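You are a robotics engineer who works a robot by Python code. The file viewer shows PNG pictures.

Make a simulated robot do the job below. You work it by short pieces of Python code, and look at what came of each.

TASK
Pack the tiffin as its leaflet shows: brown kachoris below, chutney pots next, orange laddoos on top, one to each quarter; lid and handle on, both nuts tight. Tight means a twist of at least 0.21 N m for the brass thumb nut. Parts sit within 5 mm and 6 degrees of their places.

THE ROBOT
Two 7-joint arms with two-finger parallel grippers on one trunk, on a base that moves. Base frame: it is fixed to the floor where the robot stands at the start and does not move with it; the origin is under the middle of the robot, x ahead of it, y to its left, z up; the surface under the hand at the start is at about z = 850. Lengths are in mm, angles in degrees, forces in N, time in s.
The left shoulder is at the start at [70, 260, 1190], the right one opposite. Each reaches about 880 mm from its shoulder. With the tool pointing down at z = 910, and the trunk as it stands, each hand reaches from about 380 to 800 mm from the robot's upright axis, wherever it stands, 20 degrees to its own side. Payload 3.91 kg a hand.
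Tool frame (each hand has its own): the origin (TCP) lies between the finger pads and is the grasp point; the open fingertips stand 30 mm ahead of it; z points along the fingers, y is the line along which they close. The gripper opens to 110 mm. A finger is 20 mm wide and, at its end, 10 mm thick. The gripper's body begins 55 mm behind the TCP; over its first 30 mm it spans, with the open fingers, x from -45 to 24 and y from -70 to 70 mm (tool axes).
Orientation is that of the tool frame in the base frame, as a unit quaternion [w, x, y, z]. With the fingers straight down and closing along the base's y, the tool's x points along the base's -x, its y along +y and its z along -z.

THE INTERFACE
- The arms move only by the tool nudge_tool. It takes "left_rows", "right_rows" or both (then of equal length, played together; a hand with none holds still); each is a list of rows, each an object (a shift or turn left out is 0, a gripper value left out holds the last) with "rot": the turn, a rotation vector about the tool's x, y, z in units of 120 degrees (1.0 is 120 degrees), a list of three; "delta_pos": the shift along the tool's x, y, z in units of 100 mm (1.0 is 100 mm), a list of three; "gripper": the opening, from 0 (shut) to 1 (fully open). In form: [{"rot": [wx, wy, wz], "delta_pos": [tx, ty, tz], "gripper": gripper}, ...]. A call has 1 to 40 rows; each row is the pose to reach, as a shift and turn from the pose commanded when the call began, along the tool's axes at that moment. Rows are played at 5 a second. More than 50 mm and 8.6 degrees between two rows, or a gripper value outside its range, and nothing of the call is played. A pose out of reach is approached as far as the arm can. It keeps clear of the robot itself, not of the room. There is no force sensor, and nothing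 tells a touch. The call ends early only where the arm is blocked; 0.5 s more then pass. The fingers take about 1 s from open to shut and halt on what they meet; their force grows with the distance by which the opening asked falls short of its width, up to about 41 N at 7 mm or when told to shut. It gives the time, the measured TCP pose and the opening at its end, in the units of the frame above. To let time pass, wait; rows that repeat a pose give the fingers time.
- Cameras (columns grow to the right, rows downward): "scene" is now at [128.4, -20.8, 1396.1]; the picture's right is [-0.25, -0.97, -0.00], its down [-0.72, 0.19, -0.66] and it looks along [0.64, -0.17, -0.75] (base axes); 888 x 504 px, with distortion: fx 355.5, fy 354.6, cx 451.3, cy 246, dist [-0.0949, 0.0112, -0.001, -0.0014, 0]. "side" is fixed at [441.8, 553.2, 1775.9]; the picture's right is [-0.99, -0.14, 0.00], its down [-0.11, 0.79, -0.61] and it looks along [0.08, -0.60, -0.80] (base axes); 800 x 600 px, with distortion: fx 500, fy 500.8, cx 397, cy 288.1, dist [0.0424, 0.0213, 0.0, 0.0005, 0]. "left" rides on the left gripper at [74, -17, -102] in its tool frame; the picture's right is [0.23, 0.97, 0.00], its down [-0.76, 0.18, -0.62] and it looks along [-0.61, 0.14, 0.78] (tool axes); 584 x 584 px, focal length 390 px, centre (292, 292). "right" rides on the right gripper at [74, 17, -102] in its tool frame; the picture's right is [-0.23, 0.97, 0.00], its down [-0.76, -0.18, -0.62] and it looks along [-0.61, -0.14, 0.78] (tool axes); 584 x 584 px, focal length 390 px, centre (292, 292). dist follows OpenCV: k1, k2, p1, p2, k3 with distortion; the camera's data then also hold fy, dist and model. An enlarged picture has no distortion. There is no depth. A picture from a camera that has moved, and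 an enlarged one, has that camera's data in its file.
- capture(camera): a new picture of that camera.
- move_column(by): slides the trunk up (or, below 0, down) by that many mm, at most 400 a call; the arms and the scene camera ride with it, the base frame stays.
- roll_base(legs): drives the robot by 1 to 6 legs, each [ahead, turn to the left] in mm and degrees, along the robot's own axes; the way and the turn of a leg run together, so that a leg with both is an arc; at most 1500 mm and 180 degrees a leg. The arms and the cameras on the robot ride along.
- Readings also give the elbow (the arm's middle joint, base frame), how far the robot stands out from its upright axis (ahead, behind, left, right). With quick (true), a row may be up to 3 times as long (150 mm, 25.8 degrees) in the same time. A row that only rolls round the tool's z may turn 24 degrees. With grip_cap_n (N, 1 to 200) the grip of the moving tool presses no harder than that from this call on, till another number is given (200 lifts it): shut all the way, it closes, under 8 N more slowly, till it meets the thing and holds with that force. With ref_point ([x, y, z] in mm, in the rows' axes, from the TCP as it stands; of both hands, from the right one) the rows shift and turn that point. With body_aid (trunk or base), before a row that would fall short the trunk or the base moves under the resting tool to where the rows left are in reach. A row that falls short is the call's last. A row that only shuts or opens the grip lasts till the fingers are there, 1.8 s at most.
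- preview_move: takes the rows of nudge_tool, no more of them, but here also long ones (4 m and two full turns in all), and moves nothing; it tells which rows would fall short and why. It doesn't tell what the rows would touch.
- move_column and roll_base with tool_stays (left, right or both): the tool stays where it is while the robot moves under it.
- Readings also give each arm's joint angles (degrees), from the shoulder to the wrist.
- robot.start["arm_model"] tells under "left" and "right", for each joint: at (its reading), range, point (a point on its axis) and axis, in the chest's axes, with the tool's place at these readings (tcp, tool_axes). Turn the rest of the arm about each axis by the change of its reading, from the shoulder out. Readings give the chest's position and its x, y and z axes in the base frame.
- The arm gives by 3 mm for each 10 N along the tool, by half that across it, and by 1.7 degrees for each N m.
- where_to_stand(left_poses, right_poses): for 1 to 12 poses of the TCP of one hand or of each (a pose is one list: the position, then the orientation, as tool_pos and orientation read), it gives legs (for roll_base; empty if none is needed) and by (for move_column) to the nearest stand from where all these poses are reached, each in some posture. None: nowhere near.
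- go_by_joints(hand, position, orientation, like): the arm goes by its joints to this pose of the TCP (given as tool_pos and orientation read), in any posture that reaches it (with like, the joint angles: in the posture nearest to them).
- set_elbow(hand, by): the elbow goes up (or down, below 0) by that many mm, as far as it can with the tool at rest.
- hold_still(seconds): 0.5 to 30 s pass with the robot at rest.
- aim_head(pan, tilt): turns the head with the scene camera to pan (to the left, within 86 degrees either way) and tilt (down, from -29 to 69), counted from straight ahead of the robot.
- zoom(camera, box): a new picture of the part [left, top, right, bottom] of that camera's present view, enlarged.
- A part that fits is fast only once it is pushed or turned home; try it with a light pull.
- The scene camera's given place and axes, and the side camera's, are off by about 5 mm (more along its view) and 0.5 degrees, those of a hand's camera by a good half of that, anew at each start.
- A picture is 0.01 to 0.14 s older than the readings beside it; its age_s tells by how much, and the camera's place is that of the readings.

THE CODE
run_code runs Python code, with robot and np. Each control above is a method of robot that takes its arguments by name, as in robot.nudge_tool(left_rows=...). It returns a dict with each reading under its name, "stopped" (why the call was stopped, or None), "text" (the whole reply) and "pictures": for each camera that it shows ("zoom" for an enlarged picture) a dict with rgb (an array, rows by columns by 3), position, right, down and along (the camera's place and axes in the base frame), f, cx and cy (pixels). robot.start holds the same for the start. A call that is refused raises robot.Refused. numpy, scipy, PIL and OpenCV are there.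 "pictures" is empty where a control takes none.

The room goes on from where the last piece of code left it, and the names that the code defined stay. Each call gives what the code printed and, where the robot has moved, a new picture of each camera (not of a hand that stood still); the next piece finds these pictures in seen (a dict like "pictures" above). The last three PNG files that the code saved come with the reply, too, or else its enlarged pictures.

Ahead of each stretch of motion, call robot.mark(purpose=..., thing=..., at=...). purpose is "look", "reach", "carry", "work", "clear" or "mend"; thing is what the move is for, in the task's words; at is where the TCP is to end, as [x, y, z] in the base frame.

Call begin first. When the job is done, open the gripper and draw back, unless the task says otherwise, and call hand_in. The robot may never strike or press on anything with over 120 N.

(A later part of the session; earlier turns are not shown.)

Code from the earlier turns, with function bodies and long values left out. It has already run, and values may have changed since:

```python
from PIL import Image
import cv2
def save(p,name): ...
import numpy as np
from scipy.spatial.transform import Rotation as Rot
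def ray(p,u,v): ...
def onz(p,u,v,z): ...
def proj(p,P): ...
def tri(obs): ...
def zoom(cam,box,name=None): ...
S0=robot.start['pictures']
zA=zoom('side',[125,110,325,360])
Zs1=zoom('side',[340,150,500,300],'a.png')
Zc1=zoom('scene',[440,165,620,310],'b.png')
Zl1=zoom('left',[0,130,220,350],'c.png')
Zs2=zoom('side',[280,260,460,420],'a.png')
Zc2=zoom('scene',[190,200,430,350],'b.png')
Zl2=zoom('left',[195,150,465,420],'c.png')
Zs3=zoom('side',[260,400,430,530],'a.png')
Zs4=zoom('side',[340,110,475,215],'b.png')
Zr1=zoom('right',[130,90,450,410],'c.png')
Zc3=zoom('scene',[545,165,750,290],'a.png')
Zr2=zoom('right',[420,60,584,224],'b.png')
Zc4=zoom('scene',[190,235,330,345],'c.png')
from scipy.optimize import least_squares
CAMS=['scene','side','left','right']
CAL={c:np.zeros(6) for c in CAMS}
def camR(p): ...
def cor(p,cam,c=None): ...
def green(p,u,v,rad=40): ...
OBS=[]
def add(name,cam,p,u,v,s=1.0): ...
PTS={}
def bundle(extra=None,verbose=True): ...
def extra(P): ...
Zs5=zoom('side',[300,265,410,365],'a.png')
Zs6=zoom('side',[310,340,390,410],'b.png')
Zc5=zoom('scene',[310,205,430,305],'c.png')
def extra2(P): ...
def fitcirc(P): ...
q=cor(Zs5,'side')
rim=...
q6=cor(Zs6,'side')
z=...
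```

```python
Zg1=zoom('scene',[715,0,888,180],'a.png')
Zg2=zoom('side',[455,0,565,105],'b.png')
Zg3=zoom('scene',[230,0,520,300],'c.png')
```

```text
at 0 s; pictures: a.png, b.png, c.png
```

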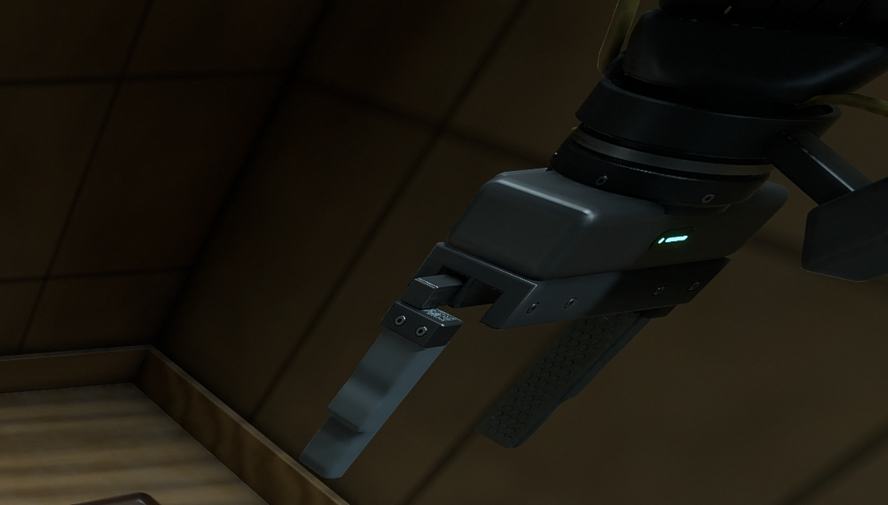

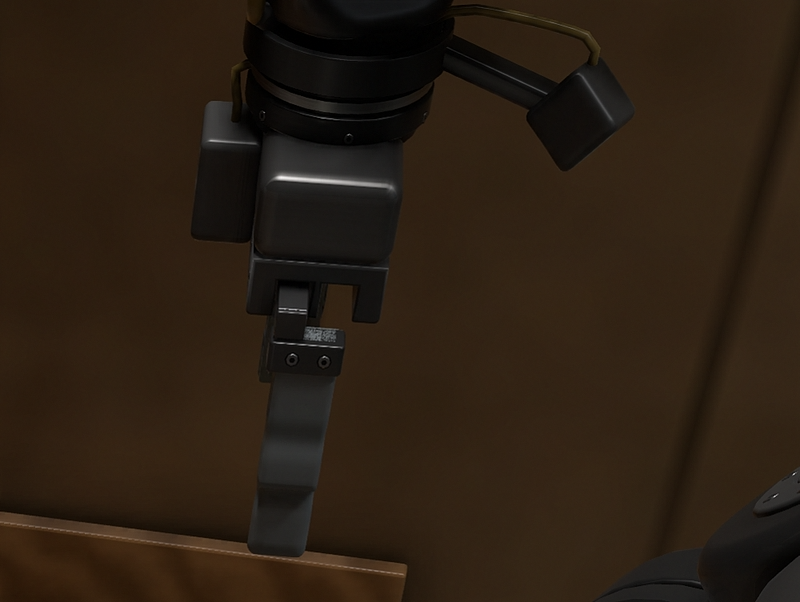

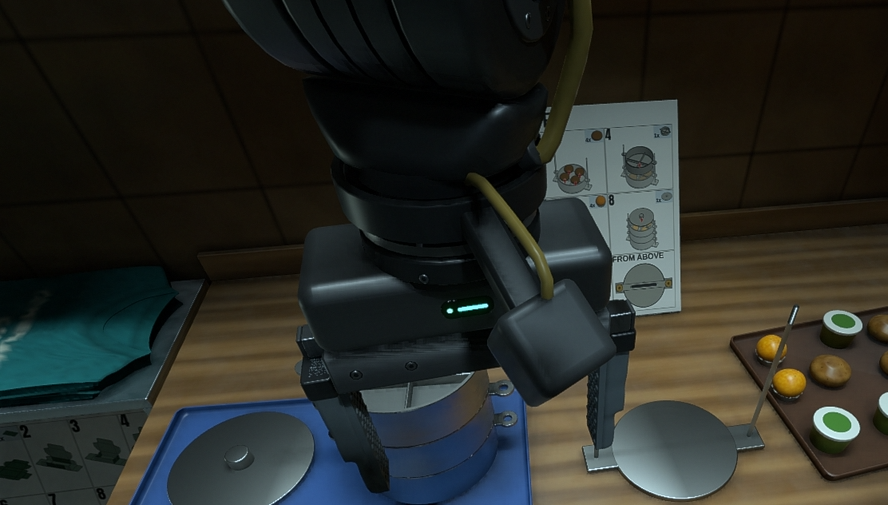

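```python
def q2R(q): return Rot.from_quat([q[1],q[2],q[3],q[0]]).as_matrix()
def R2q(R):
    x,y,z,w=Rot.from_matrix(R).as_quat(); return [w,x,y,z]
st=robot.start
Tr=np.array(st['right_tool_pos']);Rr=q2R(st['right_orientation'])
Tl=np.array(st['left_tool_pos']);Rl=q2R(st['left_orientation'])
def onplane(p,u,v,P0,n):
    o,d=ray(p,u,v);return o+d*((P0-o)@n)/(d@n)
g1=cor(Zg1,'scene');g2=cor(Zg2,'side');g3=cor(Zg3,'scene')
for nm,a,b in [('rail corner',(538,283),(388,266)),('rail low',(497,329),(379,322)),('body corner',(592,213),(394,184)),('body corner2',(497,177),(268,179)),('screw',(422,331),(324,362)),('step',(362,428),(316,489)),('tip',(340,478),(303,556))]:
    X,e=tri([(g1,*a),(g2,*b)]);print(nm,Rr.T@(X-Tr),e)
for nm,(u,v),yy in [('cam far',(634,112),17),('cam low',(565,171),25),('cam top',(600,60),17),('back low',(192,238),15),('back top',(205,104),15),('flange',(245,50),0),('flange',(448,60),0)]:
    print(nm,Rr.T@(onplane(g2,u,v,Tr+Rr[:,1]*yy,Rr[:,1])-Tr))
# food
s4=cor(Zs4,'side');c3=cor(Zc3,'scene');r1=cor(Zr1,'right')
FO={}
for nm,a,b,c in [('K1',(332,393),(277,215),(370,298)),('K2',(388.5,258),(445.5,201.5),(225,309)),('K3',(248,207),(412.5,115.5),(216,395)),('K4',(581,188),(653.5,287.5),(84.5,219.5)),
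   ('L1',(196,462),(136,162),(470,350)),('L2',(341,490),(179,246),(477,266)),('L3',(604,272),(568.5,324),(182.5,178)),('L4',(464,138),(615,196),(90,310))]:
    X,e=tri([(s4,*a),(c3,*b),(r1,*c)]);FO[nm]=X;print(nm,X,e)
def mmpx(p,X): return ((X-p['position'])@p['along'])/p['f']
print('K dia',115*mmpx(s4,FO['K1']),'K vert',94*mmpx(s4,FO['K1']),'L dia',92*mmpx(s4,FO['L1']),'P lid',121*mmpx(s4,PTS['P1']),'P body',98*mmpx(s4,PTS['P1']))
print(ray(s4,332,393)[1]*100)
s3=cor(Zs3,'side');print('nut',70*mmpx(s3,PTS['n1']),'hole',19*mmpx(s3,PTS['n1']),'hhole',22*mmpx(s3,PTS['hL']),'knob',74*mmpx(s3,PTS['knob']),'rod',14*mmpx(s4,PTS['rodRt']))
print('lid',[ (z,fitcirc([onz(s3,u,v,z) for u,v in [(48,330),(100,183),(287,94),(430,160),(483,295),(400,468),(245,531),(100,468)]])) for z in (856,859,862)])
```

```text
rail corner [ 22.9  54.6 -73.7] [0.51, 0.51]
rail low [ 23.   56.2 -54.6] [0.32, 0.32]
body corner [ 20.3  51.7 -99.6] [0.09, 0.09]
body corner2 [-21.4  50.5 -99.3] [1.31, 1.31]
screw [  5.5  70.9 -47.1] [0.62, 0.62]
step [10.1 69.6  0.4] [1.15, 1.15]
tip [10.3 58.2 32.9] [2.28, 2.28]
cam far [  98.5   17.  -112. ]
cam low [ 79.   25.  -94.8]
cam top [  83.5   17.  -128. ]
back low [-44.1  15.  -58.5]
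back top [ -45.2   15.  -105. ]
flange [ -33.6    0.  -116.9]
flange [  35.4    0.  -117.7]
K1 [ 587.1 -506.3  863.6] [0.49, 0.3, 0.57]
K2 [ 573.  -610.3  863.3] [0.61, 0.3, 0.75]
K3 [ 648.6 -640.3  863.6] [0.28, 0.56, 0.36]
K4 [ 483.5 -680.6  862.5] [0.17, 0.07, 0.19]
L1 [ 642.  -441.   872.3] [0.54, 0.31, 0.49]
L2 [ 572.3 -431.3  871.5] [0.86, 0.97, 0.58]
L3 [ 466.6 -605.8  870.7] [0.51, 0.64, 0.59]
L4 [ 546.1 -701.5  871.5] [0.06, 0.15, 0.1]
K dia 54.64064471211578 K vert 44.66278785164246 L dia 42.385819279476834 P lid 54.78739687262226 P body 44.37326358278497
[ 10.4 -75.4 -64.9]
nut 27.63204258725344 hole 7.500125845111649 hhole 8.930170508842316 knob 28.21135449184374 rod 5.410290432177696
lid [(856, (array([625.4, 277.6]), np.float64(83.6), np.float64(1.01))), (859, (array([624.8, 278.5]), np.float64(83.33), np.float64(1.01))), (862, (array([624.2, 279.4]), np.float64(83.06), np.float64(1.0)))]
at 0 s; pictures: none, as the robot has not moved
```

```python
from scipy.spatial.transform import Slerp
R0=np.diag([-1.,1,-1])
def RZ(a): return Rot.from_euler('z',a,degrees=True).as_matrix()
def Y(a): return RZ(a)@R0
def yawof(R): return np.degrees(np.arctan2(-R[0,1],R[1,1]))
CMD={'left':[Tl.copy(),Rl.copy(),110.],'right':[Tr.copy(),Rr.copy(),110.]}
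LAST=robot.start
def W(p,R=None,g=None,v=220,r=0): return dict(p=np.array(p,float),R=R,g=g,v=v,r=r)
def path(hand,wps,acc=450.,om=40.,start=None):
    p0,Rs,g0=start or CMD[hand]
    w=[dict(p=p0,R=Rs,g=g0,v=220,r=0)]+wps
    P=[x['p'] for x in w];L=[max(np.linalg.norm(P[i+1]-P[i]),1e-3) for i in range(len(P)-1)]
    S=np.r_[0,np.cumsum(L)]
    s=np.linspace(0,S[-1],1500)
    X=np.stack([np.interp(s,S,[p[k] for p in P]) for k in range(3)],1)
    for i in range(1,len(P)-1):
        r=min(w[i]['r'],L[i-1]*(.5 if w[i-1]['r'] else .95),L[i]*(.5 if w[i+1]['r'] else .95))
        if r>0:
            m=np.abs(s-S[i])<r;t=((s[m]-S[i]+r)/(2*r))[:,None]
            a=P[i]+(P[i-1]-P[i])*r/L[i-1];b=P[i]+(P[i+1]-P[i])*r/L[i]
            X[m]=(1-t)**2*a+2*t*(1-t)*P[i]+t*t*b
    kr=[i for i in range(len(w)) if w[i]['R'] is not None];sr=[S[i] for i in kr];Rk=[w[i]['R'] for i in kr]
    if kr[-1]!=len(w)-1: sr.append(S[-1]);Rk.append(Rk[-1])
    sl=Slerp(sr,Rot.from_matrix(np.array(Rk)))
    kg=[i for i in range(len(w)) if w[i]['g'] is not None]
    G=np.interp(s,[S[i] for i in kg],[w[i]['g'] for i in kg])
    RR=sl(np.clip(s,0,S[-1]))
    dth=np.degrees((RR[:-1].inv()*RR[1:]).magnitude());dx=np.linalg.norm(np.diff(X,axis=0),axis=1)
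    seg=np.clip(np.searchsorted(S,(s[1:]+s[:-1])/2),1,len(w)-1);vl=np.array([w[i]['v'] for i in seg],float)
    de=np.maximum(np.maximum(dx,dth*2.5),1e-9)
    vm=de/np.maximum(np.maximum(dx/vl,dth/om),1e-12)
    v=np.r_[0,np.minimum(vm[1:],vm[:-1]),0]
    for i in range(len(de)): v[i+1]=min(v[i+1],np.sqrt(v[i]**2+2*acc*de[i]))
    for i in range(len(de)-1,-1,-1): v[i]=min(v[i],np.sqrt(v[i+1]**2+2*acc*de[i]))
    T=np.r_[0,np.cumsum(2*de/(v[1:]+v[:-1]))]
    n=max(1,int(np.ceil(T[-1]/.2)));tt=np.arange(1,n+1)*T[-1]/n
    ss=np.clip(np.interp(tt,T,s),0,S[-1])
    return [(np.array([np.interp(a,s,X[:,k]) for k in range(3)]),sl([a]).as_matrix()[0],float(np.interp(a,s,G))) for a in ss]
def torows(hand,poses):
    p0,Rs,_=CMD[hand]
    return [dict(delta_pos=(Rs.T@(p-p0)/100).tolist(),rot=(np.degrees(Rot.from_matrix(Rs.T@R).as_rotvec())/120).tolist(),gripper=float(np.clip(g/110,0,1))) for p,R,g in poses]
def meas(hand,r=None):
    r=r or LAST; return np.array(r[hand+'_tool_pos']),q2R(r[hand+'_orientation'])
def report(hand):
    p,R=meas(hand);e=np.degrees(Rot.from_matrix(R@CMD[hand][1].T).as_rotvec())
    print(hand,'t',LAST['time_s'],'at',p,'err',p-CMD[hand][0],'rot err',np.round(e,2).tolist(),'yaw %.1f'%yawof(R),'w',LAST[hand+'_gripper_width'],'J',np.array(LAST[hand+'_joint angles']),'stop',LAST['stopped'])
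def play(left=None,right=None,quiet=False,**kw):
    global LAST
    H={h:list(x) for h,x in (('left',left),('right',right)) if x}
    n=max(len(x) for x in H.values())
    for h in H: H[h]+= [H[h][-1]]*(n-len(H[h]))
    for i in range(0,n,40):
        LAST=robot.nudge_tool(**{h+'_rows':torows(h,x[i:i+40]) for h,x in H.items()},**kw)
        for h,x in H.items(): CMD[h]=list(x[i:i+40][-1])
        if LAST['stopped']:
            print(LAST['text']);raise RuntimeError('stopped')
    if not quiet:
        for h in H: report(h)
    return LAST
def go(hand,wps,acc=450.,**kw): return play(**{hand:path(hand,wps,acc)},**kw)
def grip(hand,g,**kw): return play(**{hand:[(CMD[hand][0],CMD[hand][1],g)]},**kw)
def prev(hand,poses): print(robot.preview_move(**{hand+'_rows':torows(hand,poses)})['text'])
def mark(purpose,thing,at): robot.mark(purpose=purpose,thing=thing,at=[float(x) for x in at])
TC=(PTS['e3L']+PTS['e3R'])/2; d=PTS['e3L']-PTS['e3R']; TY=np.degrees(np.arctan2(-d[0],d[1]))
BC=(PTS['rodLf']+PTS['rodRf'])/2; d=PTS['rodLf']-PTS['rodRf']; BY=np.degrees(np.arctan2(-d[0],d[1]))
print(TC,TY,BC,BY)
G=TC+RZ(TY)@[-16,0,0];B=BC+RZ(BY)@[-16,0,0]
prev('left',[(np.r_[G[:2],1090],Y(TY),30),(np.r_[G[:2],998],Y(TY),30),(np.r_[G[:2],1110],Y(TY),30),(np.r_[B[:2],1110],Y(BY),30),(np.r_[B[:2],890],Y(BY),30),(np.r_[B[:2],1110],Y(BY),30),(np.r_[G[:2],1110],Y(TY),30),(np.r_[G[:2],890],Y(TY),30)])
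print(len(path('left',[W(np.r_[G[:2],1090],Y(TY),30)])))
```

```text
[ 592.6   51.6 1005.7] -8.074698357200976 [ 520.7 -247.2  855.2] -4.407503035289057
left hand would fall short: row 1, 2, 3, 4, 5, 6, 7, 8 (row 1: joint 3, 7 at its end (1 is at the shoulder); short by 44.0 mm and 1.0 degrees; another posture of the arm reaches the last pose; with body_aid the robot looks for a place from which the rows are in reach)
10
at 0 s; pictures: scene, side
```

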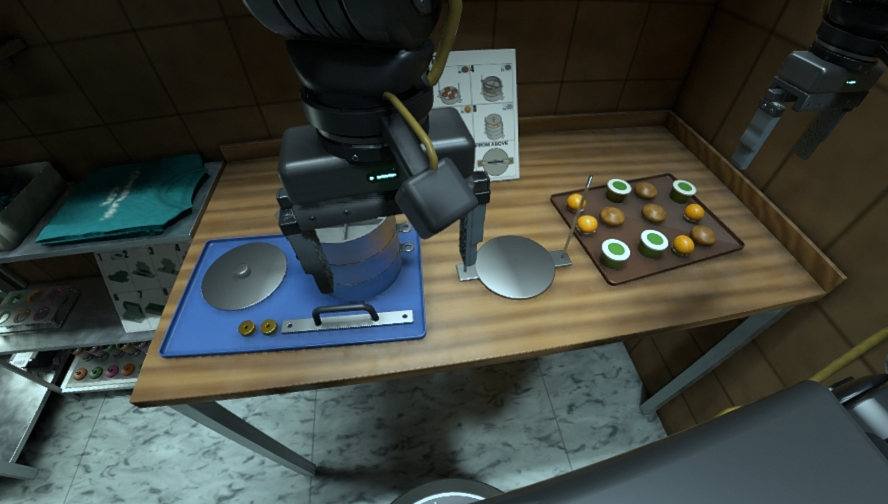

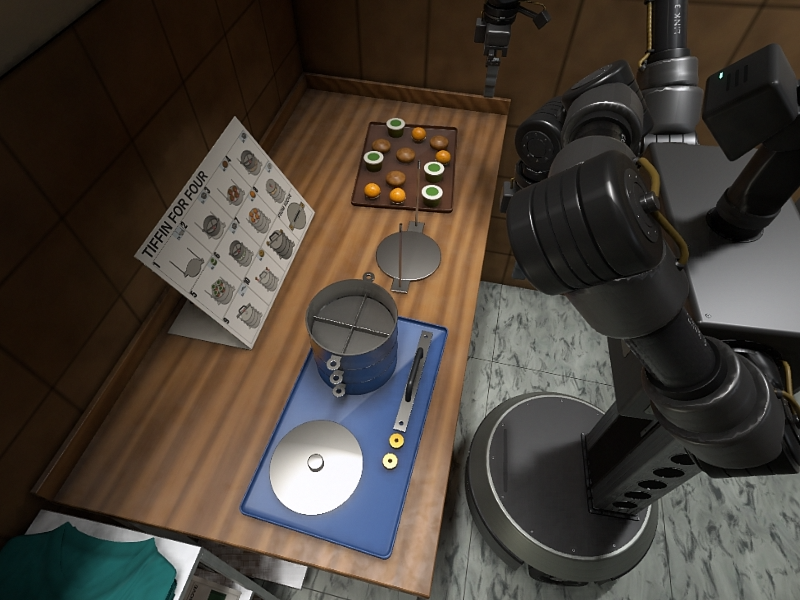

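```python
AM=robot.start['arm_model']
def rodr(a,t):
    K=np.array([[0,-a[2],a[1]],[a[2],0,-a[0]],[-a[1],a[0],0]]);return np.eye(3)+np.sin(t)*K+(1-np.cos(t))*K@K
AX={h:[np.array(a)/np.linalg.norm(a) for a in AM[h]['axis']] for h in AM}
def fk(h,q,full=False):
    m=AM[h];R=np.eye(3);t=np.zeros(3);pts=[];axs=[]
    for i in range(7):
        a=AX[h][i];p=np.array(m['point'][i])
        pts.append(R@p+t);axs.append(R@a)
        Ri=rodr(a,np.radians(q[i]-m['at'][i]));t=R@(p-Ri@p)+t;R=R@Ri
    P=R@np.array(m['tcp'])+t;Rt=R@np.array(m['tool_axes']).T
    return (P,Rt,np.array(pts),np.array(axs)) if full else (P,Rt)
def jac(h,q):
    P,R,pts,axs=fk(h,q,True);return P,R,np.vstack([np.cross(axs,P-pts).T,axs.T*200]),pts
def ik(h,P,R,q0,it=60,center=0.0):
    rg=np.array(AM[h]['range']);q=np.array(q0,float)
    for k in range(it):
        p,r,J,pts=jac(h,q);e=np.r_[P-p,Rot.from_matrix(R@r.T).as_rotvec()*200]
        if np.linalg.norm(e)<.3 and (not center or k>it-5): break
        n=np.linalg.norm(e);e=e*min(1,80/max(n,1e-9))
        Ji=J.T@np.linalg.inv(J@J.T+100*np.eye(6));dq=np.degrees(Ji@e)
        if center and k<it-8:
            u=(q-rg.mean(1))/(rg[:,1]-rg[:,0])*2;nv=np.linalg.svd(J)[2][-1]
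            gq=-(u**5)/(rg[:,1]-rg[:,0])*2000*center;dq+=nv*np.clip(nv@gq,-4,4)
        q=np.clip(q+dq,rg[:,0],rg[:,1])
    p,r=fk(h,q);return q,np.linalg.norm(np.r_[P-p,Rot.from_matrix(R@r.T).as_rotvec()*200])
def margin(h,q): rg=np.array(AM[h]['range']);return np.minimum(q-rg[:,0],rg[:,1]-q)
for h in AM:
    pts=np.array(AM[h]['point']);print(h,np.linalg.norm(pts[3]-pts[1]),np.linalg.norm(pts[5]-pts[3]))
    print([ (e,round(np.linalg.norm(np.subtract(*fk(h,[0,0,0,e,0,0,0],True)[2][[5,1]])))) for e in (2,10,20,30,45,60,90,120,144)])
sd=cor(S0['side'],'side')
print('table edge',onz(sd,428,595,850),onz(sd,510,112,850),'leaflet top',tri([(cor(zA,'side'),421,16),(cor(S0['scene'],'scene'),516,48)]),'leaflet foot',onz(cor(zA,'side'),613,247,852),onz(cor(zA,'side'),460,575,852))
rng=np.random.default_rng(0)
def sols(h,P,R,n=40):
    rg=np.array(AM[h]['range']);out=[]
    for k in range(n):
        q,e=ik(h,P,R,rng.uniform(rg[:,0],rg[:,1]),100,center=1)
        if e<1 and not any(np.abs(q-o).max()<12 for o in out): out.append(q)
    return sorted(out,key=lambda q:-margin(h,q).min())
for h,P,yaw in [('left',[577-60,54+60,1050-1190],-8),('left',[505-60,-246+60,1050-1190],-4),('right',[587-60,-506+60,900-1190],0),('right',[505-60,-246+60,1050-1190],0)]:
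    print(h,P)
    for q in sols(h,np.array(P,float),Y(yaw))[:5]: print('   ',q,round(margin(h,q).min()),'elbow',fk(h,q,True)[2][3])
```

```text
left 379.62888457018124 270.0119441802529
[(2, 689), (10, 691), (20, 688), (30, 681), (45, 660), (60, 628), (90, 533), (120, 402), (144, 279)]
right 379.6712657023178 262.3085778239057
[(2, 689), (10, 691), (20, 688), (30, 681), (45, 660), (60, 628), (90, 533), (120, 402), (144, 279)]
table edge [405.5 447.2 850. ] [ 276.4 -881.5  850. ] leaflet top (array([ 933.1, -375.4, 1112.8]), [1.6, 1.6]) leaflet foot [ 780.5 -357.2  852. ] [818.4  59.7 852. ]
left [517, 114, -140]
    [ 121.7   13.1 -115.8  100.1  -66.9   27.3  167.5] 4 elbow [395.9 318.8 185.5]
left [445, -186, -140]
right [527, -446, -290]
    [ 104.8   51.4 -121.5   90.9  -70.1    8.8  128.5] 14 elbow [ 322.2 -539.2   50.1]
    [-62.1 137.   29.9  94.3 -48.7  17.2 136.9] 4 elbow [ 336.3 -506.5  111.2]
right [445, -186, -140]
at 0 s; pictures: none, as the robot has not moved
```

```python
def ikb(h,P,R,q0,wc=0.0,wq=0.0):
    rg=np.array(AM[h]['range']);mid=rg.mean(1);hf=(rg[:,1]-rg[:,0])/2;q0=np.clip(q0,rg[:,0]+.01,rg[:,1]-.01)
    def f(q):
        p,r=fk(h,q);m=margin(h,q)
        return np.r_[p-P,Rot.from_matrix(r@R.T).as_rotvec()*200,wc*np.exp(-m/15),wq*(q-q0)]
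    def jf(q):
        J=jac(h,q)[2]*np.pi/180;m=margin(h,q)
        return np.vstack([J,np.diag(wc*np.exp(-m/15)/15*np.sign(q-mid)),wq*np.eye(7)])
    s=least_squares(f,q0,jf,bounds=(rg[:,0],rg[:,1]),max_nfev=80)
    return s.x,np.linalg.norm(s.fun[:6])
def sols(h,P,R,n=30):
    rg=np.array(AM[h]['range']);out=[]
    for k in range(n):
        q,e=ikb(h,P,R,rng.uniform(rg[:,0],rg[:,1]),wc=3)
        if e<1.5 and not any(np.abs(q-o).max()<12 for o in out): out.append(q)
    return sorted(out,key=lambda q:-margin(h,q).min())
import time;t0=time.time()
for h,P,yaw in [('left',[577,54,1050-1190],-8),('left',[505,-246,1050-1190],-4),('left',[505,-246,900-1190],-4),('left',[577,54,1050-1190],172),('left',[505,-246,1050-1190],176),('left',[577,54,1050-1190],-98),('left',[505,-246,1050-1190],-94),('right',[587,-506,900-1190],0),('right',[505,-246,1050-1190],0),('right',[577,54,1050-1190],0)]:
    print(h,P,yaw)
    for q in sols(h,np.array(P,float),Y(yaw))[:4]: print('   ',q,round(margin(h,q).min()),'elbow',fk(h,q,True)[2][3])
print(time.time()-t0)
```

```text
left [577, 54, -140] -8
    [ 118.9   -0.1 -119.9   76.8  -67.4   34.7  158.1] 14 elbow [408.7 233.3 169.2]
left [505, -246, -140] -4
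left [505, -246, -290] -4
left [577, 54, -140] 172
    [ 121.2   -1.  -124.7   78.3  -61.5   37.4  -18.8] 22 elbow [402.2 228.2 180.8]
left [505, -246, -140] 176
left [577, 54, -140] -98
    [ 121.2   -1.  -124.7   78.3  -61.5   37.4   71.2] 22 elbow [402.2 228.3 180.8]
left [505, -246, -140] -94
right [587, -506, -290] 0
    [ 102.8   44.1 -127.5   64.9  -67.5   20.1  111.8] 17 elbow [ 355.8 -505.6   45.6]
    [  97.9    5.6  114.6   63.8   70.3   18.1 -160.9] 11 elbow [ 442.  -325.1   38.7]
    [-66.  144.4  18.5  73.  -37.9  33.2 130.9] 0 elbow [ 368.1 -472.1  100.9]
right [505, -246, -140] 0
    [ 125.9   30.3 -122.3  109.1  -68.1   24.8  164.7] 7 elbow [ 354.9 -428.4  186. ]
    [-60.6 147.   68.9 108.1 -78.1  21.8 162.8] 0 elbow [ 365.4 -441.7  154.3]
right [577, 54, -140] 0
    [ 115.7  -17.5 -120.    54.8  -72.7   41.5  162.2] 5 elbow [ 394.5 -120.3  139.1]
    [ 126.7  -20.3 -143.8   68.3  -31.1   53.7 -168.5] 3 elbow [ 364.3 -111.6  188.6]
15.885546922683716
at 0 s; pictures: none, as the robot has not moved
```

```python
from scipy.interpolate import RegularGridInterpolator as RGI
# sample natural family, wrist position + down tool; solve J5,J6 analytically through brute force of first 4 joints
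def batchR(a,t):
    K=np.array([[0,-a[2],a[1]],[a[2],0,-a[0]],[-a[1],a[0],0]]);return np.eye(3)+np.sin(t)[:,None,None]*K+(1-np.cos(t))[:,None,None]*(K@K)
def reachmap(h,N=3000000):
    m=AM[h];rg=np.array(m['range']);
    gx=np.arange(100,801,25);gy=np.arange(-800,801,25);gz=np.arange(-350,251,50)
    M=np.full((len(gx),len(gy),len(gz)),-20.)
    for rep in range(N//300000):
        n=300000
        q=rng.uniform([40,-23,-147,2],[170,85,147,144],(n,4))
        R=np.tile(np.eye(3),(n,1,1));t=np.zeros((n,3))
        for i in range(4):
            Ri=batchR(AX[h][i],np.radians(q[:,i]-m['at'][i]));p=np.array(m['point'][i])
            t=np.einsum('nij,nj->ni',R,p-Ri@p)+t;R=R@Ri
        w=R@np.array(m['point'][5])+t
        dloc=-R[:,2,:]  # down in local
        a5,a6=AX[h][4],AX[h][5];z0=np.array(m['tool_axes'][2])
        # angle between a5 and tool z
        s5=np.sign(a5@z0);ang=np.degrees(np.arccos(np.clip(s5*dloc@a5,-1,1)))
        u=z0-(z0@a5)*a5;u/=np.linalg.norm(u);v=np.cross(a5,u)
        j5=m['at'][4]+np.degrees(np.arctan2(dloc@v,dloc@u));j5=(j5+180)%360-180
        mg=np.minimum(np.minimum(q-rg[:4,0],rg[:4,1]-q)[:,:3].min(1),np.minimum(q[:,3]-15,144-q[:,3]))
        mg=np.minimum(mg,np.minimum(84-np.abs(j5),115-ang))
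        ok=q[:,2]<0
        I=np.round((w-[0,0,190]-[100,-800,-350])/[25,25,50]).astype(int)
        ok&=(I>=0).all(1)&(I<M.shape).all(1)
        np.maximum.at(M,tuple(I[ok].T),mg[ok])
    return (gx,gy,gz),M
MAP={h:reachmap(h) for h in ('left','right')}
for h in MAP:
    (gx,gy,gz),M=MAP[h]
    for z in (-300,-100):
        print(h,z,'y:',gy[::2][6:] if h=='left' else gy[::2][:-6])
        for i in range(6,len(gx)-1,2):
            row=M[i,::2,list(gz).index(z)];row=row[6:] if h=='left' else row[:-6]
            print(gx[i],' '.join('%3d'%x if x>0 else '  .' for x in row))
```

```text
left -300 y: [-500 -450 -400 -350 -300 -250 -200 -150 -100  -50    0   50  100  150
  200  250  300  350  400  450  500  550  600  650  700  750  800]
250   .   .   .   .   .   .   .   .   0   7  10   5   .   .   .   .   .   .   .   .   .   .   .   .   .   .   .
300   .   .   .   .   .   .   .   .   5  10  13  13   5   2   .   .   .   0   4   9   .   .   .   .   .   .  12
350   .   .   .   .   .   .   .   1   6  12  17  19  16  11   7   6   7   9  12  15  12   9   4   5   8  13  14
400   .   .   .   .   .   .   .   2   8  12  19  23  23  20  16  15  17  17  17  17  16  12  12  12  13  14  12
450   .   .   .   .   .   .   .   1   8  15  20  23  25  24  23  21  20  19  18  18  18  16  16  16  16  14   .
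500   .   .   .   .   .   .   .   0   6  13  19  23  24  24  23  23  20  18  20  17  19  18  17  16  16   0   .
550   .   .   .   .   .   .   .   .   5  10  17  21  23  23  23  22  20  20  19  20  18  18  17  15   1   .   .
600   .   .   .   .   .   .   .   .   .   6  14  18  22  22  22  21  19  20  18  19  17  16  14   .   .   .   .
650   .   .   .   .   .   .   .   .   .   .   6  12  18  20  20  19  19  19  17  16  15   3   .   .   .   .   .
700   .   .   .   .   .   .   .   .   .   .   .   .   .  12  15  14  14  14   3   .   .   .   .   .   .   .   .
750   .   .   .   .   .   .   .   .   .   .   .   .   .   .   .   .   .   .   .   .   .   .   .   .   .   .   .
left -100 y: [-500 -450 -400 -350 -300 -250 -200 -150 -100  -50    0   50  100  150
  200  250  300  350  400  450  500  550  600  650  700  750  800]
250   .   .   .   .   .   .   .   1   7  14  12   4   .   .   .   .   .   .   .   .   .   .   .   .   .   .   .
300   .   .   .   .   .   .   .   3   9  15  18  12   5   0   .   .   .   .   1   .   .   .   .   .   .   .   .
350   .   .   .   .   .   .   .   3   9  17  22  18  14   9   6   4   5   7   5   .   .   .   .   .   .   .   .
400   .   .   .   .   .   .   .   4  10  16  23  25  24  18  16  15  14  13   7   2   .   .   .   .   .   .   .
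450   .   .   .   .   .   .   .   3   9  15  20  27  28  26  22  21  17  14   9   7   1   .   .   .   .   .   .
500   .   .   .   .   .   .   .   .   6  14  19  24  25  23  21  17  17  12   9   7   2   3   .   .   .   .   .
550   .   .   .   .   .   .   .   .   3  10  17  22  22  20  19  18  15  13   9   7   4   3   0   .   .   .   .
600   .   .   .   .   .   .   .   .   .   5  10  17  18  16  17  15  12  12   9   8   4   1   .   .   .   .   .
650   .   .   .   .   .   .   .   .   .   .   2   9  13  13  14  12  11   8   6   4   0   .   .   .   .   .   .
700   .   .   .   .   .   .   .   .   .   .   .   .   .   4   5   5   1   2   .   .   .   .   .   .   .   .   .
750   .   .   .   .   .   .   .   .   .   .   .   .   .   .   .   .   .   .   .   .   .   .   .   .   .   .   .
right -300 y: [-800 -750 -700 -650 -600 -550 -500 -450 -400 -350 -300 -250 -200 -150
 -100  -50    0   50  100  150  200  250  300  350  400  450  500]
250   .   .   .   .   .   .   .   1   .   .   .   .   .   .   .   5   8   3   0   .   .   .   .   .   .   .   .
300  11   .   .   .   .   .   9   9   4   .   .   .   .   1   6  13  13   8   3   .   .   .   .   .   .   .   .
350  14  13  11  10   8  13  12  13  12   9   8   6   8  11  14  18  16  11   4   .   .   .   .   .   .   .   .
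400  11  15  15  14  12  16  15  17  18  17  16  17  17  20  23  23  18  13   6   2   .   .   .   .   .   .   .
450   .  15  15  16  16  18  14  18  18  19  21  22  23  25  25  24  17  13   7   1   .   .   .   .   .   .   .
500   .   .  15  17  17  17  18  20  18  21  21  20  24  24  24  21  17  12   7   .   .   .   .   .   .   .   .
550   .   .   .  14  16  19  20  19  19  20  21  21  22  23  23  21  17  10   4   .   .   .   .   .   .   .   .
600   .   .   .   .  12  16  18  19  19  20  21  21  22  22  21  18  11   6   .   .   .   .   .   .   .   .   .
650   .   .   .   .   .   .   9  16  17  18  18  20  18  18  16  11   5   .   .   .   .   .   .   .   .   .   .
700   .   .   .   .   .   .   .   .   .   7  13  10  10   6   .   .   .   .   .   .   .   .   .   .   .   .   .
750   .   .   .   .   .   .   .   .   .   .   .   .   .   .   .   .   .   .   .   .   .   .   .   .   .   .   .
right -100 y: [-800 -750 -700 -650 -600 -550 -500 -450 -400 -350 -300 -250 -200 -150
 -100  -50    0   50  100  150  200  250  300  350  400  450  500]
250   .   .   .   .   .   .   .   .   .   .   .   .   .   .   .   4  12  12   5   0   .   .   .   .   .   .   .
300   .   .   .   .   .   .   .   .   0   .   .   .   .   .   5  11  18  14   8   2   .   .   .   .   .   .   .
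350   .   .   .   .   .   .   .   0   7   7   5   5   6   9  14  19  21  16   9   2   .   .   .   .   .   .   .
400   .   .   .   .   .   .   .   3   9  14  14  14  16  19  23  27  22  16   6   3   .   .   .   .   .   .   .
450   .   .   .   .   .   .   2   6   9  14  18  20  23  26  27  25  21  15   8   1   .   .   .   .   .   .   .
500   .   .   .   .   0   2   5   8  10  14  17  19  21  24  26  23  18  13   5   .   .   .   .   .   .   .   .
550   .   .   .   .   3   4   5   7  11  14  16  17  17  19  22  20  15   8   1   .   .   .   .   .   .   .   .
600   .   .   .   .   .   2   2   9   8  10  12  16  16  17  16  14  10   3   .   .   .   .   .   .   .   .   .
650   .   .   .   .   .   .   1   3   6   7   6  11  14  11  12   9   .   .   .   .   .   .   .   .   .   .   .
700   .   .   .   .   .   .   .   .   .   .   .   3   .   .   .   .   .   .   .   .   .   .   .   .   .   .   .
750   .   .   .   .   .   .   .   .   .   .   .   .   .   .   .   .   .   .   .   .   .   .   .   .   .   .   .
at 0 s; pictures: none, as the robot has not moved
```

```python
from scipy.ndimage import gaussian_filter
IT={h:RGI(MAP[h][0],gaussian_filter(MAP[h][1],0.5),bounds_error=False,fill_value=-20) for h in MAP}
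LP=[(600,52,z) for z in (890,1000,1110)]+[(530,-247,z) for z in (890,1000,1110)]+[(624,278,890),(468,83,910),(487,218,885),(493,257,885),(528,-147,1075),(528,-147,1110),(520,-247,1140)]
RP=[(*FO[k][:2],z) for k in FO for z in (890,980)]+[(*PTS[k][:2],z) for k in ('P1','P2','P3','P4') for z in (900,980)]+[(520+a,-247+b,z) for a in (-34,34) for b in (-34,34) for z in (900,1130)]+[(513,-347,1075)]
def score(x,y,hd,dz,LP=LP,RP=RP):
    o=[]
    for h,P in (('left',LP),('right',RP)):
        Q=(np.array(P)-[x,y,1190+dz])@RZ(hd);o.append(IT[h](Q))
    return o
for nm,lp in (('no R rod',LP),('with R rod',LP+[(513,-347,1075),(513,-347,1110)])):
    res=[]
    for x in range(-20,161,20):
        for y in range(-340,41,20):
            for hd in range(-35,16,5):
                for dz in (0,40,80,120):
                    a,b=score(x,y,hd,dz,lp);res.append((min(a.min(),b.min()),x,y,hd,dz))
    res.sort(reverse=True);print(nm,[tuple(round(float(v),1) for v in r) for r in res[:10]])
    for ym in (0,-60,-120): print('  y>=',ym,[tuple(round(float(v),1) for v in r) for r in res if r[2]>=ym][:4])
```

```text
no R rod [(14.7, 40.0, -220.0, 0.0, 40.0), (14.5, 60.0, -240.0, 0.0, 40.0), (14.2, 40.0, -240.0, 0.0, 40.0), (14.1, 20.0, -220.0, 0.0, 40.0), (14.0, 40.0, -280.0, 5.0, 40.0), (14.0, 20.0, -260.0, 5.0, 40.0), (13.9, 60.0, -220.0, 0.0, 40.0), (13.8, 40.0, -180.0, -5.0, 40.0), (13.8, 40.0, -200.0, -5.0, 40.0), (13.7, 60.0, -160.0, -5.0, 40.0)]
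  y>= 0 [(-8.8, 140.0, 0.0, -10.0, 40.0), (-12.6, 140.0, 0.0, -10.0, 0.0), (-12.9, 160.0, 0.0, -10.0, 40.0), (-13.1, 120.0, 0.0, -10.0, 0.0)]
  y>= -60 [(2.1, 120.0, -60.0, -5.0, 0.0), (1.9, 120.0, -60.0, -5.0, 40.0), (1.8, 100.0, -60.0, -5.0, 40.0), (1.7, 100.0, -60.0, -5.0, 0.0)]
  y>= -120 [(9.6, 60.0, -120.0, -5.0, 40.0), (9.5, 80.0, -120.0, -5.0, 40.0), (9.4, 60.0, -120.0, -5.0, 0.0), (8.9, 80.0, -120.0, -5.0, 0.0)]
with R rod [(11.6, 80.0, -260.0, 0.0, 40.0), (11.6, 80.0, -260.0, 0.0, 0.0), (11.1, 60.0, -260.0, 0.0, 40.0), (11.1, 60.0, -300.0, 5.0, 40.0), (11.1, 80.0, -280.0, 0.0, 40.0), (11.0, 80.0, -280.0, 0.0, 0.0), (11.0, 80.0, -240.0, -5.0, 40.0), (10.9, 80.0, -220.0, -5.0, 40.0), (10.9, 60.0, -220.0, -5.0, 40.0), (10.7, 60.0, -260.0, 0.0, 0.0)]
  y>= 0 [(-19.5, 140.0, 0.0, -20.0, 0.0), (-19.7, 160.0, 0.0, -20.0, 40.0), (-19.7, 140.0, 0.0, -20.0, 40.0), (-19.9, 160.0, 0.0, -20.0, 0.0)]
  y>= -60 [(-10.6, 120.0, -60.0, -15.0, 40.0), (-13.3, 100.0, -60.0, -15.0, 0.0), (-14.7, 100.0, -60.0, -15.0, 40.0), (-16.4, 140.0, -60.0, -15.0, 40.0)]
  y>= -120 [(1.6, 100.0, -120.0, -10.0, 40.0), (1.3, 80.0, -120.0, -10.0, 40.0), (0.2, 80.0, -120.0, -10.0, 0.0), (0.1, 60.0, -120.0, -10.0, 40.0)]
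at 0 s; pictures: none, as the robot has not moved
```

```python
sc=cor(S0['scene'],'scene')
print('wall floor line',onz(sc,625,345,0),onz(sc,667,436,0),onz(sd,480,281,0),onz(sd,527,285,0))
print('upstand',tri([(sc,846,277),(sd,512,99)]),tri([(sc,669,111),(sd,305,72)]))
def inrobot(P,yaw,stand):
    x,y,hd,dz=stand;return (np.array(P,float)-[x,y,1190+dz])@RZ(hd),Y(yaw-hd)
qL=np.array([121.2,-1,-124.7,78.3,-61.5,37.4,-18.8]);qR=np.array([103,44,-127,65,-67,20,60.])
for stand in [(75,-220,-5,40),(75,-200,-7,40)]:
    print(stand)
    for h,nm,P,yaw in [('left','stack',(608,50,1090),172),('left','stack',(608,50,890),172),('left','base',(536,-248,1110),176),('left','base',(536,-248,890),176),('left','lid',(624,278,890),172),('left','nut',(493,257,885),172),('left','rodL',(528,-147,1075),176),('left','rodR',(513,-347,1075),176),
        ('right','K4',(483,-680,890),-49),('right','P4',(618,-724,900),-49),('right','P4',(618,-724,980),-49),('right','K3',(648,-640,890),-49),('right','base',(556,-215,1130),-49),('right','base',(556,-215,900),-139),('right','base',(490,-280,900),-49),('right','rodR',(513,-347,1075),-90)]:
        p,R=inrobot(P,yaw,stand);q,e=ikb(h,p,R,qL if h=='left' else qR,wc=3)
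        print('  ',h,nm,q,round(e,1),'m',round(margin(h,q).min()),'elbow',RZ(stand[2])@fk(h,q,True)[2][3]+[stand[0],stand[1],1190+stand[3]])
for P in [(420,-230,-100),(400,-180,-80),(430,-300,-120)]:
    q,e=ikb('right',np.array(P,float),Y(-44),qR,wc=3);print(P,q,round(e,1),fk('right',q,True)[2][3])
```

```text
wall floor line [ 590.1 -914.1    0. ] [ 208.9 -873.9    0. ] [ 255.1 -876.2    0. ] [  46.7 -881.9    0. ]
upstand (array([ 281.3, -857.9,  908.3]), [0.52, 0.52]) (array([ 940.2, -925.7,  901.3]), [3.01, 3.01])
(75, -220, -5, 40)
   left stack [ 129.5   36.8 -129.6  107.6  -67.7   25.2  -28.1] 0.0 m 16 elbow [ 441.7  217.7 1416.6]
   left stack [  99.6   39.1 -123.   102.6  -62.2    1.6  -31.3] 0.0 m 22 elbow [ 493.6  224.2 1264.9]
   left base [ 129.    -0.2 -116.1  102.5  -56.    32.7   14.5] 0.0 m 23 elbow [ 466.1  -21.7 1457.6]
   left base [  98.5   -2.4 -119.1   97.2  -59.8    4.9    9.6] 0.0 m 21 elbow [ 537.2  -41.8 1270.7]
   left lid [  99.2   59.  -123.6   80.8  -65.3    8.6  -70.7] 0.0 m 19 elbow [ 410.6  324.2 1247.8]
   left nut [ 102.3   76.  -123.4  112.4  -68.9   -5.3  -58.4] 0.0 m 15 elbow [ 315.9  382.6 1238.1]
   left rodL [ 126.7   13.8 -119.   118.   -56.7   22.9   12.8] 0.0 m 26 elbow [ 480.4   70.  1441.6]
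   left rodR [ 122.1  -14.  -111.    89.2  -60.7   31.4   16.7] 0.1 m 9 elbow [ 466.7 -113.1 1411.8]
   right K4 [ 73.   62.3 -81.4 104.4 -84.   -7.  172. ] 16.5 m 0 elbow [ 288.7 -821.7 1175.4]
   right P4 [  94.1   43.6 -114.9   69.2  -70.2   10.5  160.8] 0.1 m 11 elbow [ 393.4 -750.4 1238. ]
   right P4 [ 106.9   43.2 -123.1   73.7  -72.9   17.7  163.6] 0.1 m 8 elbow [ 385.6 -749.3 1299.6]
   right K3 [  88.6   35.3 -104.8   67.3  -75.1    4.9  166.7] 0.1 m 5 elbow [ 429.7 -706.8 1214.1]
   right base [ 121.9  -23.  -133.4   48.1  -84.    72.8  172. ] 97.4 m 0 elbow [ 434.9 -343.2 1391.7]
   right base [  97.7  -10.4 -116.6   84.4  -62.7   10.2  -40.5] 0.0 m 13 elbow [ 494.7 -421.8 1265.5]
   right base [  87.2  -23.  -133.4   36.6  -84.    50.8  172. ] 138.1 m 0 elbow [ 473.5 -346.6 1192.5]
   right rodR [ 114.7   -9.6 -147.    55.1  -84.    83.3  172. ] 201.3 m 0 elbow [ 474.8 -436.1 1361.5]
(75, -200, -7, 40)
   left stack [ 130.1   37.4 -129.4  109.9  -67.5   24.7  -24.4] 0.0 m 16 elbow [ 453.7  228.1 1418. ]
   left stack [  99.7   39.6 -123.1  104.8  -62.2    0.6  -27.8] 0.0 m 22 elbow [ 507.4  232.  1265.3]
   left base [ 128.9   -0.7 -116.   101.6  -56.1   33.    16.3] 0.0 m 22 elbow [ 472.7  -19.2 1456.6]
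   left base [  98.4   -2.9 -119.    96.2  -60.     5.2   11.4] 0.0 m 20 elbow [ 542.4  -41.3 1270. ]
   left lid [ 100.    61.5 -123.6   85.5  -65.6    6.6  -67. ] 0.0 m 18 elbow [ 416.6  343.1 1248.5]
   left nut [ 102.3   77.6 -123.4  116.2  -69.6   -6.9  -54.5] 0.0 m 14 elbow [ 327.1  398.2 1236. ]
   left rodL [ 126.7   13.2 -118.8  118.   -56.5   22.9   15.5] 0.0 m 26 elbow [ 490.2   71.7 1442.1]
   left rodR [ 121.7  -14.8 -111.3   87.2  -61.2   32.    17.4] 0.1 m 8 elbow [ 469.4 -111.4 1409.2]
   right K4 [ 76.3  60.1 -85.1 101.9 -84.   -7.2 172. ] 6.1 m 0 elbow [ 283.1 -802.3 1181.7]
   right P4 [  94.5   40.  -118.2   63.3  -68.6   14.2  157.1] 0.0 m 15 elbow [ 390.8 -724.8 1239.6]
   right P4 [ 106.5   39.8 -125.4   67.9  -71.6   20.8  159.6] 0.0 m 12 elbow [ 382.8 -724.  1300. ]
   right K3 [  89.9   32.3 -109.1   62.3  -72.9    8.7  163.3] 0.1 m 9 elbow [ 424.2 -683.4 1219.5]
   right base [ 122.2  -23.  -132.8   48.8  -84.    71.7  172. ] 92.5 m 0 elbow [ 429.5 -335.4 1393.1]
   right base [  97.8  -10.  -116.8   84.9  -62.5   10.1  -42.5] 0.0 m 13 elbow [ 487.7 -419.1 1266.3]
   right base [  86.    -9.4 -111.4   52.4  -84.    29.5  172. ] 134.7 m 0 elbow [ 487.9 -421.8 1193. ]
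   right rodR [ 114.7   -9.4 -147.    54.8  -84.    82.4  172. ] 193.9 m 0 elbow [ 467.1 -431.  1361.7]
(420, -230, -100) [ 129.2   26.3 -123.7   96.2  -84.    49.9  172. ] 114.6 [ 352.4 -404.5  208.6]
(400, -180, -80) [ 134.1   11.  -130.5   90.7  -84.    62.8  172. ] 130.8 [ 354.  -308.8  247.2]
(430, -300, -120) [ 127.1   42.2 -120.   103.4  -84.    38.1  172. ] 89.3 [ 317.2 -494.3  167.6]
at 0 s; pictures: none, as the robot has not moved
```

```python
qR=np.array([98,20,-117,75,-62,10,-40.])
def wallgap(P): return P[1]-(-876-(P[0]-255)*0.105)
crit=[('left',(513,-347,1075),176),('left',(513,-347,1120),176),('left',(493,257,885),172),('left',(624,278,890),172),('left',(608,50,1110),172),
      ('right',(483,-680,890),-229),('right',(483,-680,960),-229),('right',(618,-724,900),-229),('right',(648,-640,890),-229),('right',(556,-215,1130),-180),('right',(490,-211,900),-180)]
for stand in [(75,-220,-5,40),(60,-200,-8,40),(60,-180,-10,40),(80,-160,-10,40),(80,-160,-14,40),(100,-140,-14,40),(80,-180,-12,40),(60,-200,-12,40),(80,-180,-8,0),(80,-180,-12,0),(80,-180,-12,80)]:
    o=[];gp=[]
    for h,P,yaw in crit:
        p,R=inrobot(P,yaw,stand);q,e=ikb(h,p,R,qL if h=='left' else qR,wc=3)
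        o.append(round(margin(h,q).min()) if e<1 else -round(e))
        if h=='right': gp.append(round(wallgap(RZ(stand[2])@fk(h,q,True)[2][3]+[stand[0],stand[1],0])))
    print(stand,o,gp[:4])
```

```text
(75, -220, -5, 40) [9, 9, 15, 19, 16, 19, 15, 20, 21, 14, 13] [72, 71, 145, 197]
(60, -200, -8, 40) [9, 9, 15, 18, 15, 20, 16, 19, 20, 12, 12] [96, 96, 187, 237]
(60, -180, -10, 40) [8, 8, 14, 18, 15, 20, 16, 19, 20, 13, 13] [113, 114, 218, 263]
(80, -160, -10, 40) [6, 6, 14, 18, 17, 20, 15, 19, 20, 17, 16] [119, 119, 215, 256]
(80, -160, -14, 40) [10, 10, 11, 16, 15, 21, 17, 18, 20, 12, 12] [127, 128, 239, 279]
(100, -140, -14, 40) [7, 7, 11, 16, 17, 20, 16, 19, 20, 16, 15] [134, 135, 236, 272]
(80, -180, -12, 40) [11, 11, 11, 17, 15, 20, 17, 19, 20, 12, 11] [108, 109, 204, 250]
(60, -200, -12, 40) [14, 14, 12, 17, 13, 21, 18, 19, 20, 7, 9] [104, 105, 208, 259]
(80, -180, -8, 0) [7, 6, 9, 15, 16, 17, 13, 17, 19, 16, 15] [100, 104, 184, 228]
(80, -180, -12, 0) [11, 11, 4, 12, 13, 18, 15, 17, 19, 11, 12] [108, 112, 201, 246]
(80, -180, -12, 80) [10, 11, 19, 21, 16, 23, 19, 21, 22, 12, 11] [111, 108, 211, 258]
at 0 s; pictures: none, as the robot has not moved
```

```python
def sync(h,g=None):
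    p,R=meas(h);CMD[h]=[p,R,CMD[h][2] if g is None else g]
tgt=np.array([425,-215,1140.])
q,e=ikb('right',tgt-[0,0,1260],Y(-135),qR,wc=3);print(q,e,margin('right',q).min())
mark('reach','tiffin tier',[608,50,1090])
LAST=robot.move_column(by=70);print(LAST['text'])
LAST=robot.go_by_joints(hand='right',position=tgt.tolist(),orientation=R2q(Y(-135)),like=q.tolist());print(LAST['text'])
```

```text
[ 134.4   29.5 -122.2  126.9  -61.    25.7  -41.9] 0.01763848489876414 17.06544399809448
time_s: 1.5
left_tool_pos: [317.3, -22.5, 1262.4]
left_orientation: [0.0, -0.001, 1.0, 0.0]
left_gripper_width: 109.9
left_joint angles: [137.6, 0.6, -85.9, 113.4, -70.3, 44.4, -147.2]
left_elbow: [324.4, 230.4, 1538.8]
right_tool_pos: [378.7, -513.7, 1261.1]
right_orientation: [-0.001, -0.001, 1.0, 0.0]
right_gripper_width: 109.9
right_joint angles: [-5.6, 134.5, 11.2, 107.0, -77.2, 42.8, 118.8]
right_elbow: [127.1, -527.8, 1525.0]
trunk travel left (down, up): [-770.0, 170.0]
robot x, y, heading: [-0.7, 4.5, 0.1]
stands out: [430.0, 284.0, 323.0, 607.0]
chest position: [0.2, -0.9, 1260.8]
chest axes: [[1.0, 0.0, -0.0003], [0.0, 1.0, 0.0004], [0.0003, -0.0004, 1.0]]
head pan, tilt: [-14.7, 48.3]
time_s: 6.7
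left_tool_pos: [317.2, -22.4, 1262.8]
left_orientation: [0.0, -0.001, 1.0, 0.0]
left_gripper_width: 109.9
left_joint angles: [137.6, 0.7, -85.8, 113.4, -70.3, 44.5, -147.3]
left_elbow: [325.0, 232.3, 1543.7]
right_tool_pos: [425.4, -215.5, 1138.5]
right_orientation: [0.0, 0.924, 0.384, 0.002]
right_gripper_width: 109.9
right_joint angles: [132.6, 30.6, -119.2, 127.0, -63.8, 25.4, -42.2]
right_elbow: [327.8, -428.3, 1479.0]
trunk travel left (down, up): [-770.0, 170.0]
robot x, y, heading: [-0.7, 4.5, 0.1]
stands out: [515.0, 284.0, 323.0, 506.0]
chest position: [0.0, -0.8, 1260.8]
chest axes: [[1.0, 0.0, -0.0002], [0.0, 1.0, 0.0003], [0.0002, -0.0003, 1.0]]
head pan, tilt: [-14.7, 48.3]
at 7 s; pictures: scene, right, left, side
```

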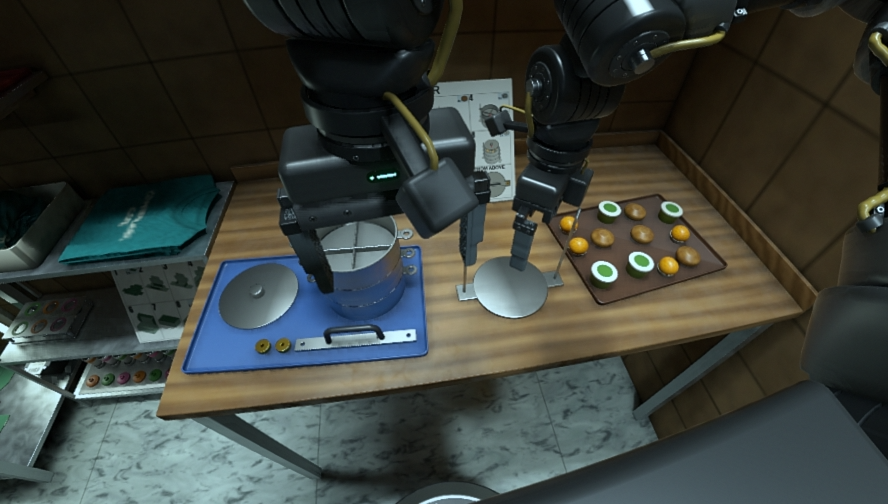

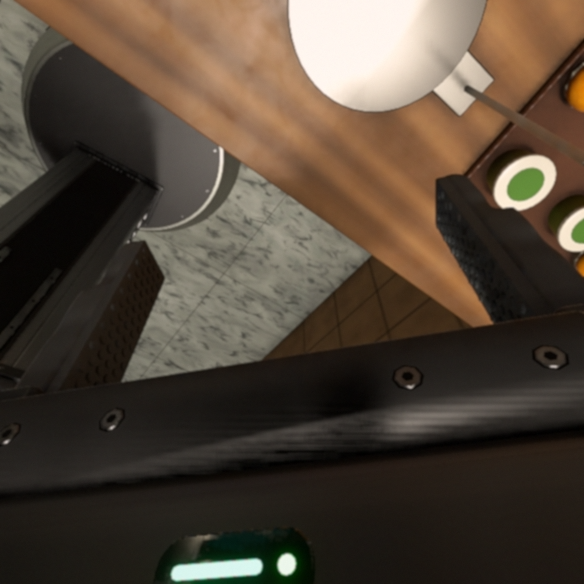

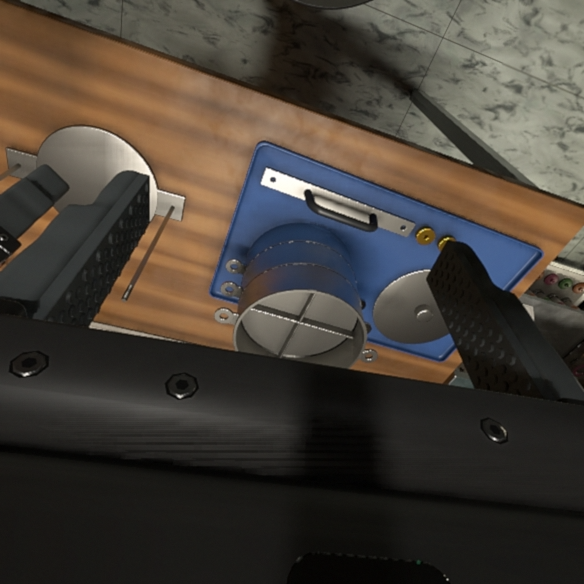

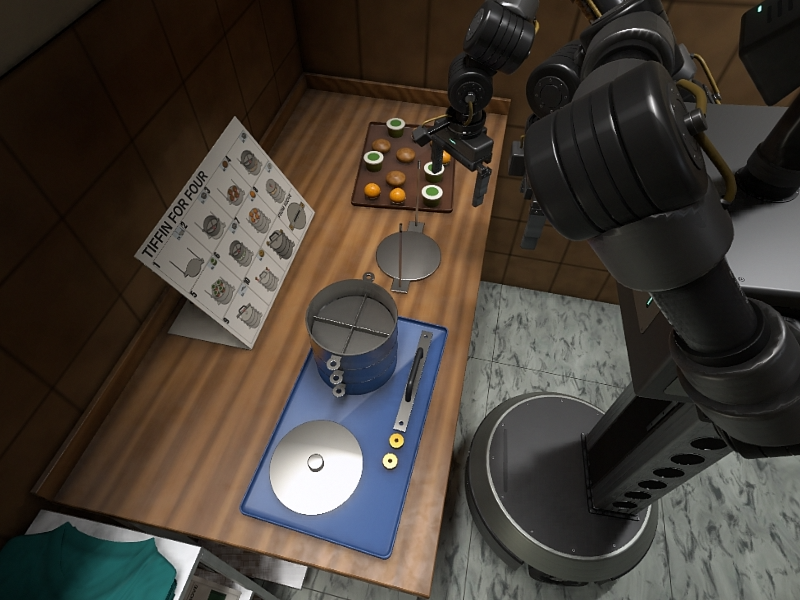

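```python
from PIL import ImageDraw
CUR={}
def fresh(*cams):
    for c in cams or CAMS: CUR[c]=robot.capture(camera=c)['pictures'][c]
TILES=[]
def look(items,name='m.png',half=22,T=300,cols=5,gain=1.0,extra=None):
    """items: (cam,name[,point]); tile centred on predicted point, half = half size in mm"""
    TILES.clear();ims=[]
    for it in items:
        cam,nm=it[:2];X=np.array(it[2] if len(it)>2 else PTS[nm],float)
        p=cor(CUR[cam],cam);u,v=proj(p,X)[0];Hh,Ww=p['rgb'].shape[:2]
        hp=half*p['f']/((X-p['position'])@p['along'])
        if not(0<u<Ww and 0<v<Hh): print('out',cam,nm,round(u),round(v));continue
        hb=max(hp*1.15,Hh/12)
        z=zoom(cam,[max(0,u-hb),max(0,v-hb),min(Ww,u+hb),min(Hh,v+hb)]);zc=cor(z,cam)
        u,v=proj(zc,X)[0];hp=half*zc['f']/((X-zc['position'])@zc['along']);s=2*hp/T
        M=np.float32([[s,0,u-s*T/2],[0,s,v-s*T/2]])
        im=cv2.warpAffine(z['rgb'],M,(T,T),flags=cv2.INTER_CUBIC|cv2.WARP_INVERSE_MAP)
        raw=im.copy()
        im=(255*np.clip(im/255.*gain,0,1)**0.75).astype(np.uint8)
        I=Image.fromarray(im);D=ImageDraw.Draw(I);c=T//2
        for a,b in ((1,0),(-1,0),(0,1),(0,-1)): D.line([(c+a*55,c+b*55),(c+a*110,c+b*110)],fill=(255,0,0))
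        D.point([(c,c),(c+1,c),(c-1,c),(c,c+1),(c,c-1)],fill=(255,0,0))
        t={k:x for k,x in z.items() if k!='rgb'};t['f']=z['f']/s;t['cx']=(z['cx']-M[0,2])/s;t['cy']=(z['cy']-M[1,2])/s
        if extra is not None:
            for e in proj(cor(t,cam),extra): D.point([tuple(e)],fill=(0,255,0))
        D.text((3,3),'%d %s %s'%(len(TILES),cam,nm),fill=(255,255,0))
        t['rgb']=raw;TILES.append((cam,nm,t));ims.append(np.array(I))
    cols=min(cols,len(ims));rows=-(-len(ims)//cols);out=np.zeros((rows*T,cols*T,3),np.uint8)
    for i,im in enumerate(ims): out[i//cols*T:(i//cols+1)*T,i%cols*T:(i%cols+1)*T]=im
    Image.fromarray(out).save(name);look.T=T;look.cols=cols
def tl(i,U,V):
    cam,nm,t=TILES[i];return cam,nm,t,U-(i%look.cols)*look.T,V-(i//look.cols)*look.T
def addt(i,U,V,s=1.5,name=None):
    cam,nm,t,u,v=tl(i,U,V);add(name or nm,cam,t,u,v,s)
def ob(i,U,V):
    cam,nm,t,u,v=tl(i,U,V);return cor(t,cam),u,v
PTS['rodLt']=PTS['rodLf']+[0,0,203.4]
fresh()
look([('left',n) for n in ('rodLf','rodLt','rodRf','e3R','e2R','e3L','hR','hL','n1')]+[('scene',n) for n in ('rodLf','rodRf','e3R','e1R','hR','hL','n2')]+[('right','rodRf'),('right','tabRc'),('right','P1'),('side','rodLt')])
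```

```text
at 7 s; pictures: m.png
```

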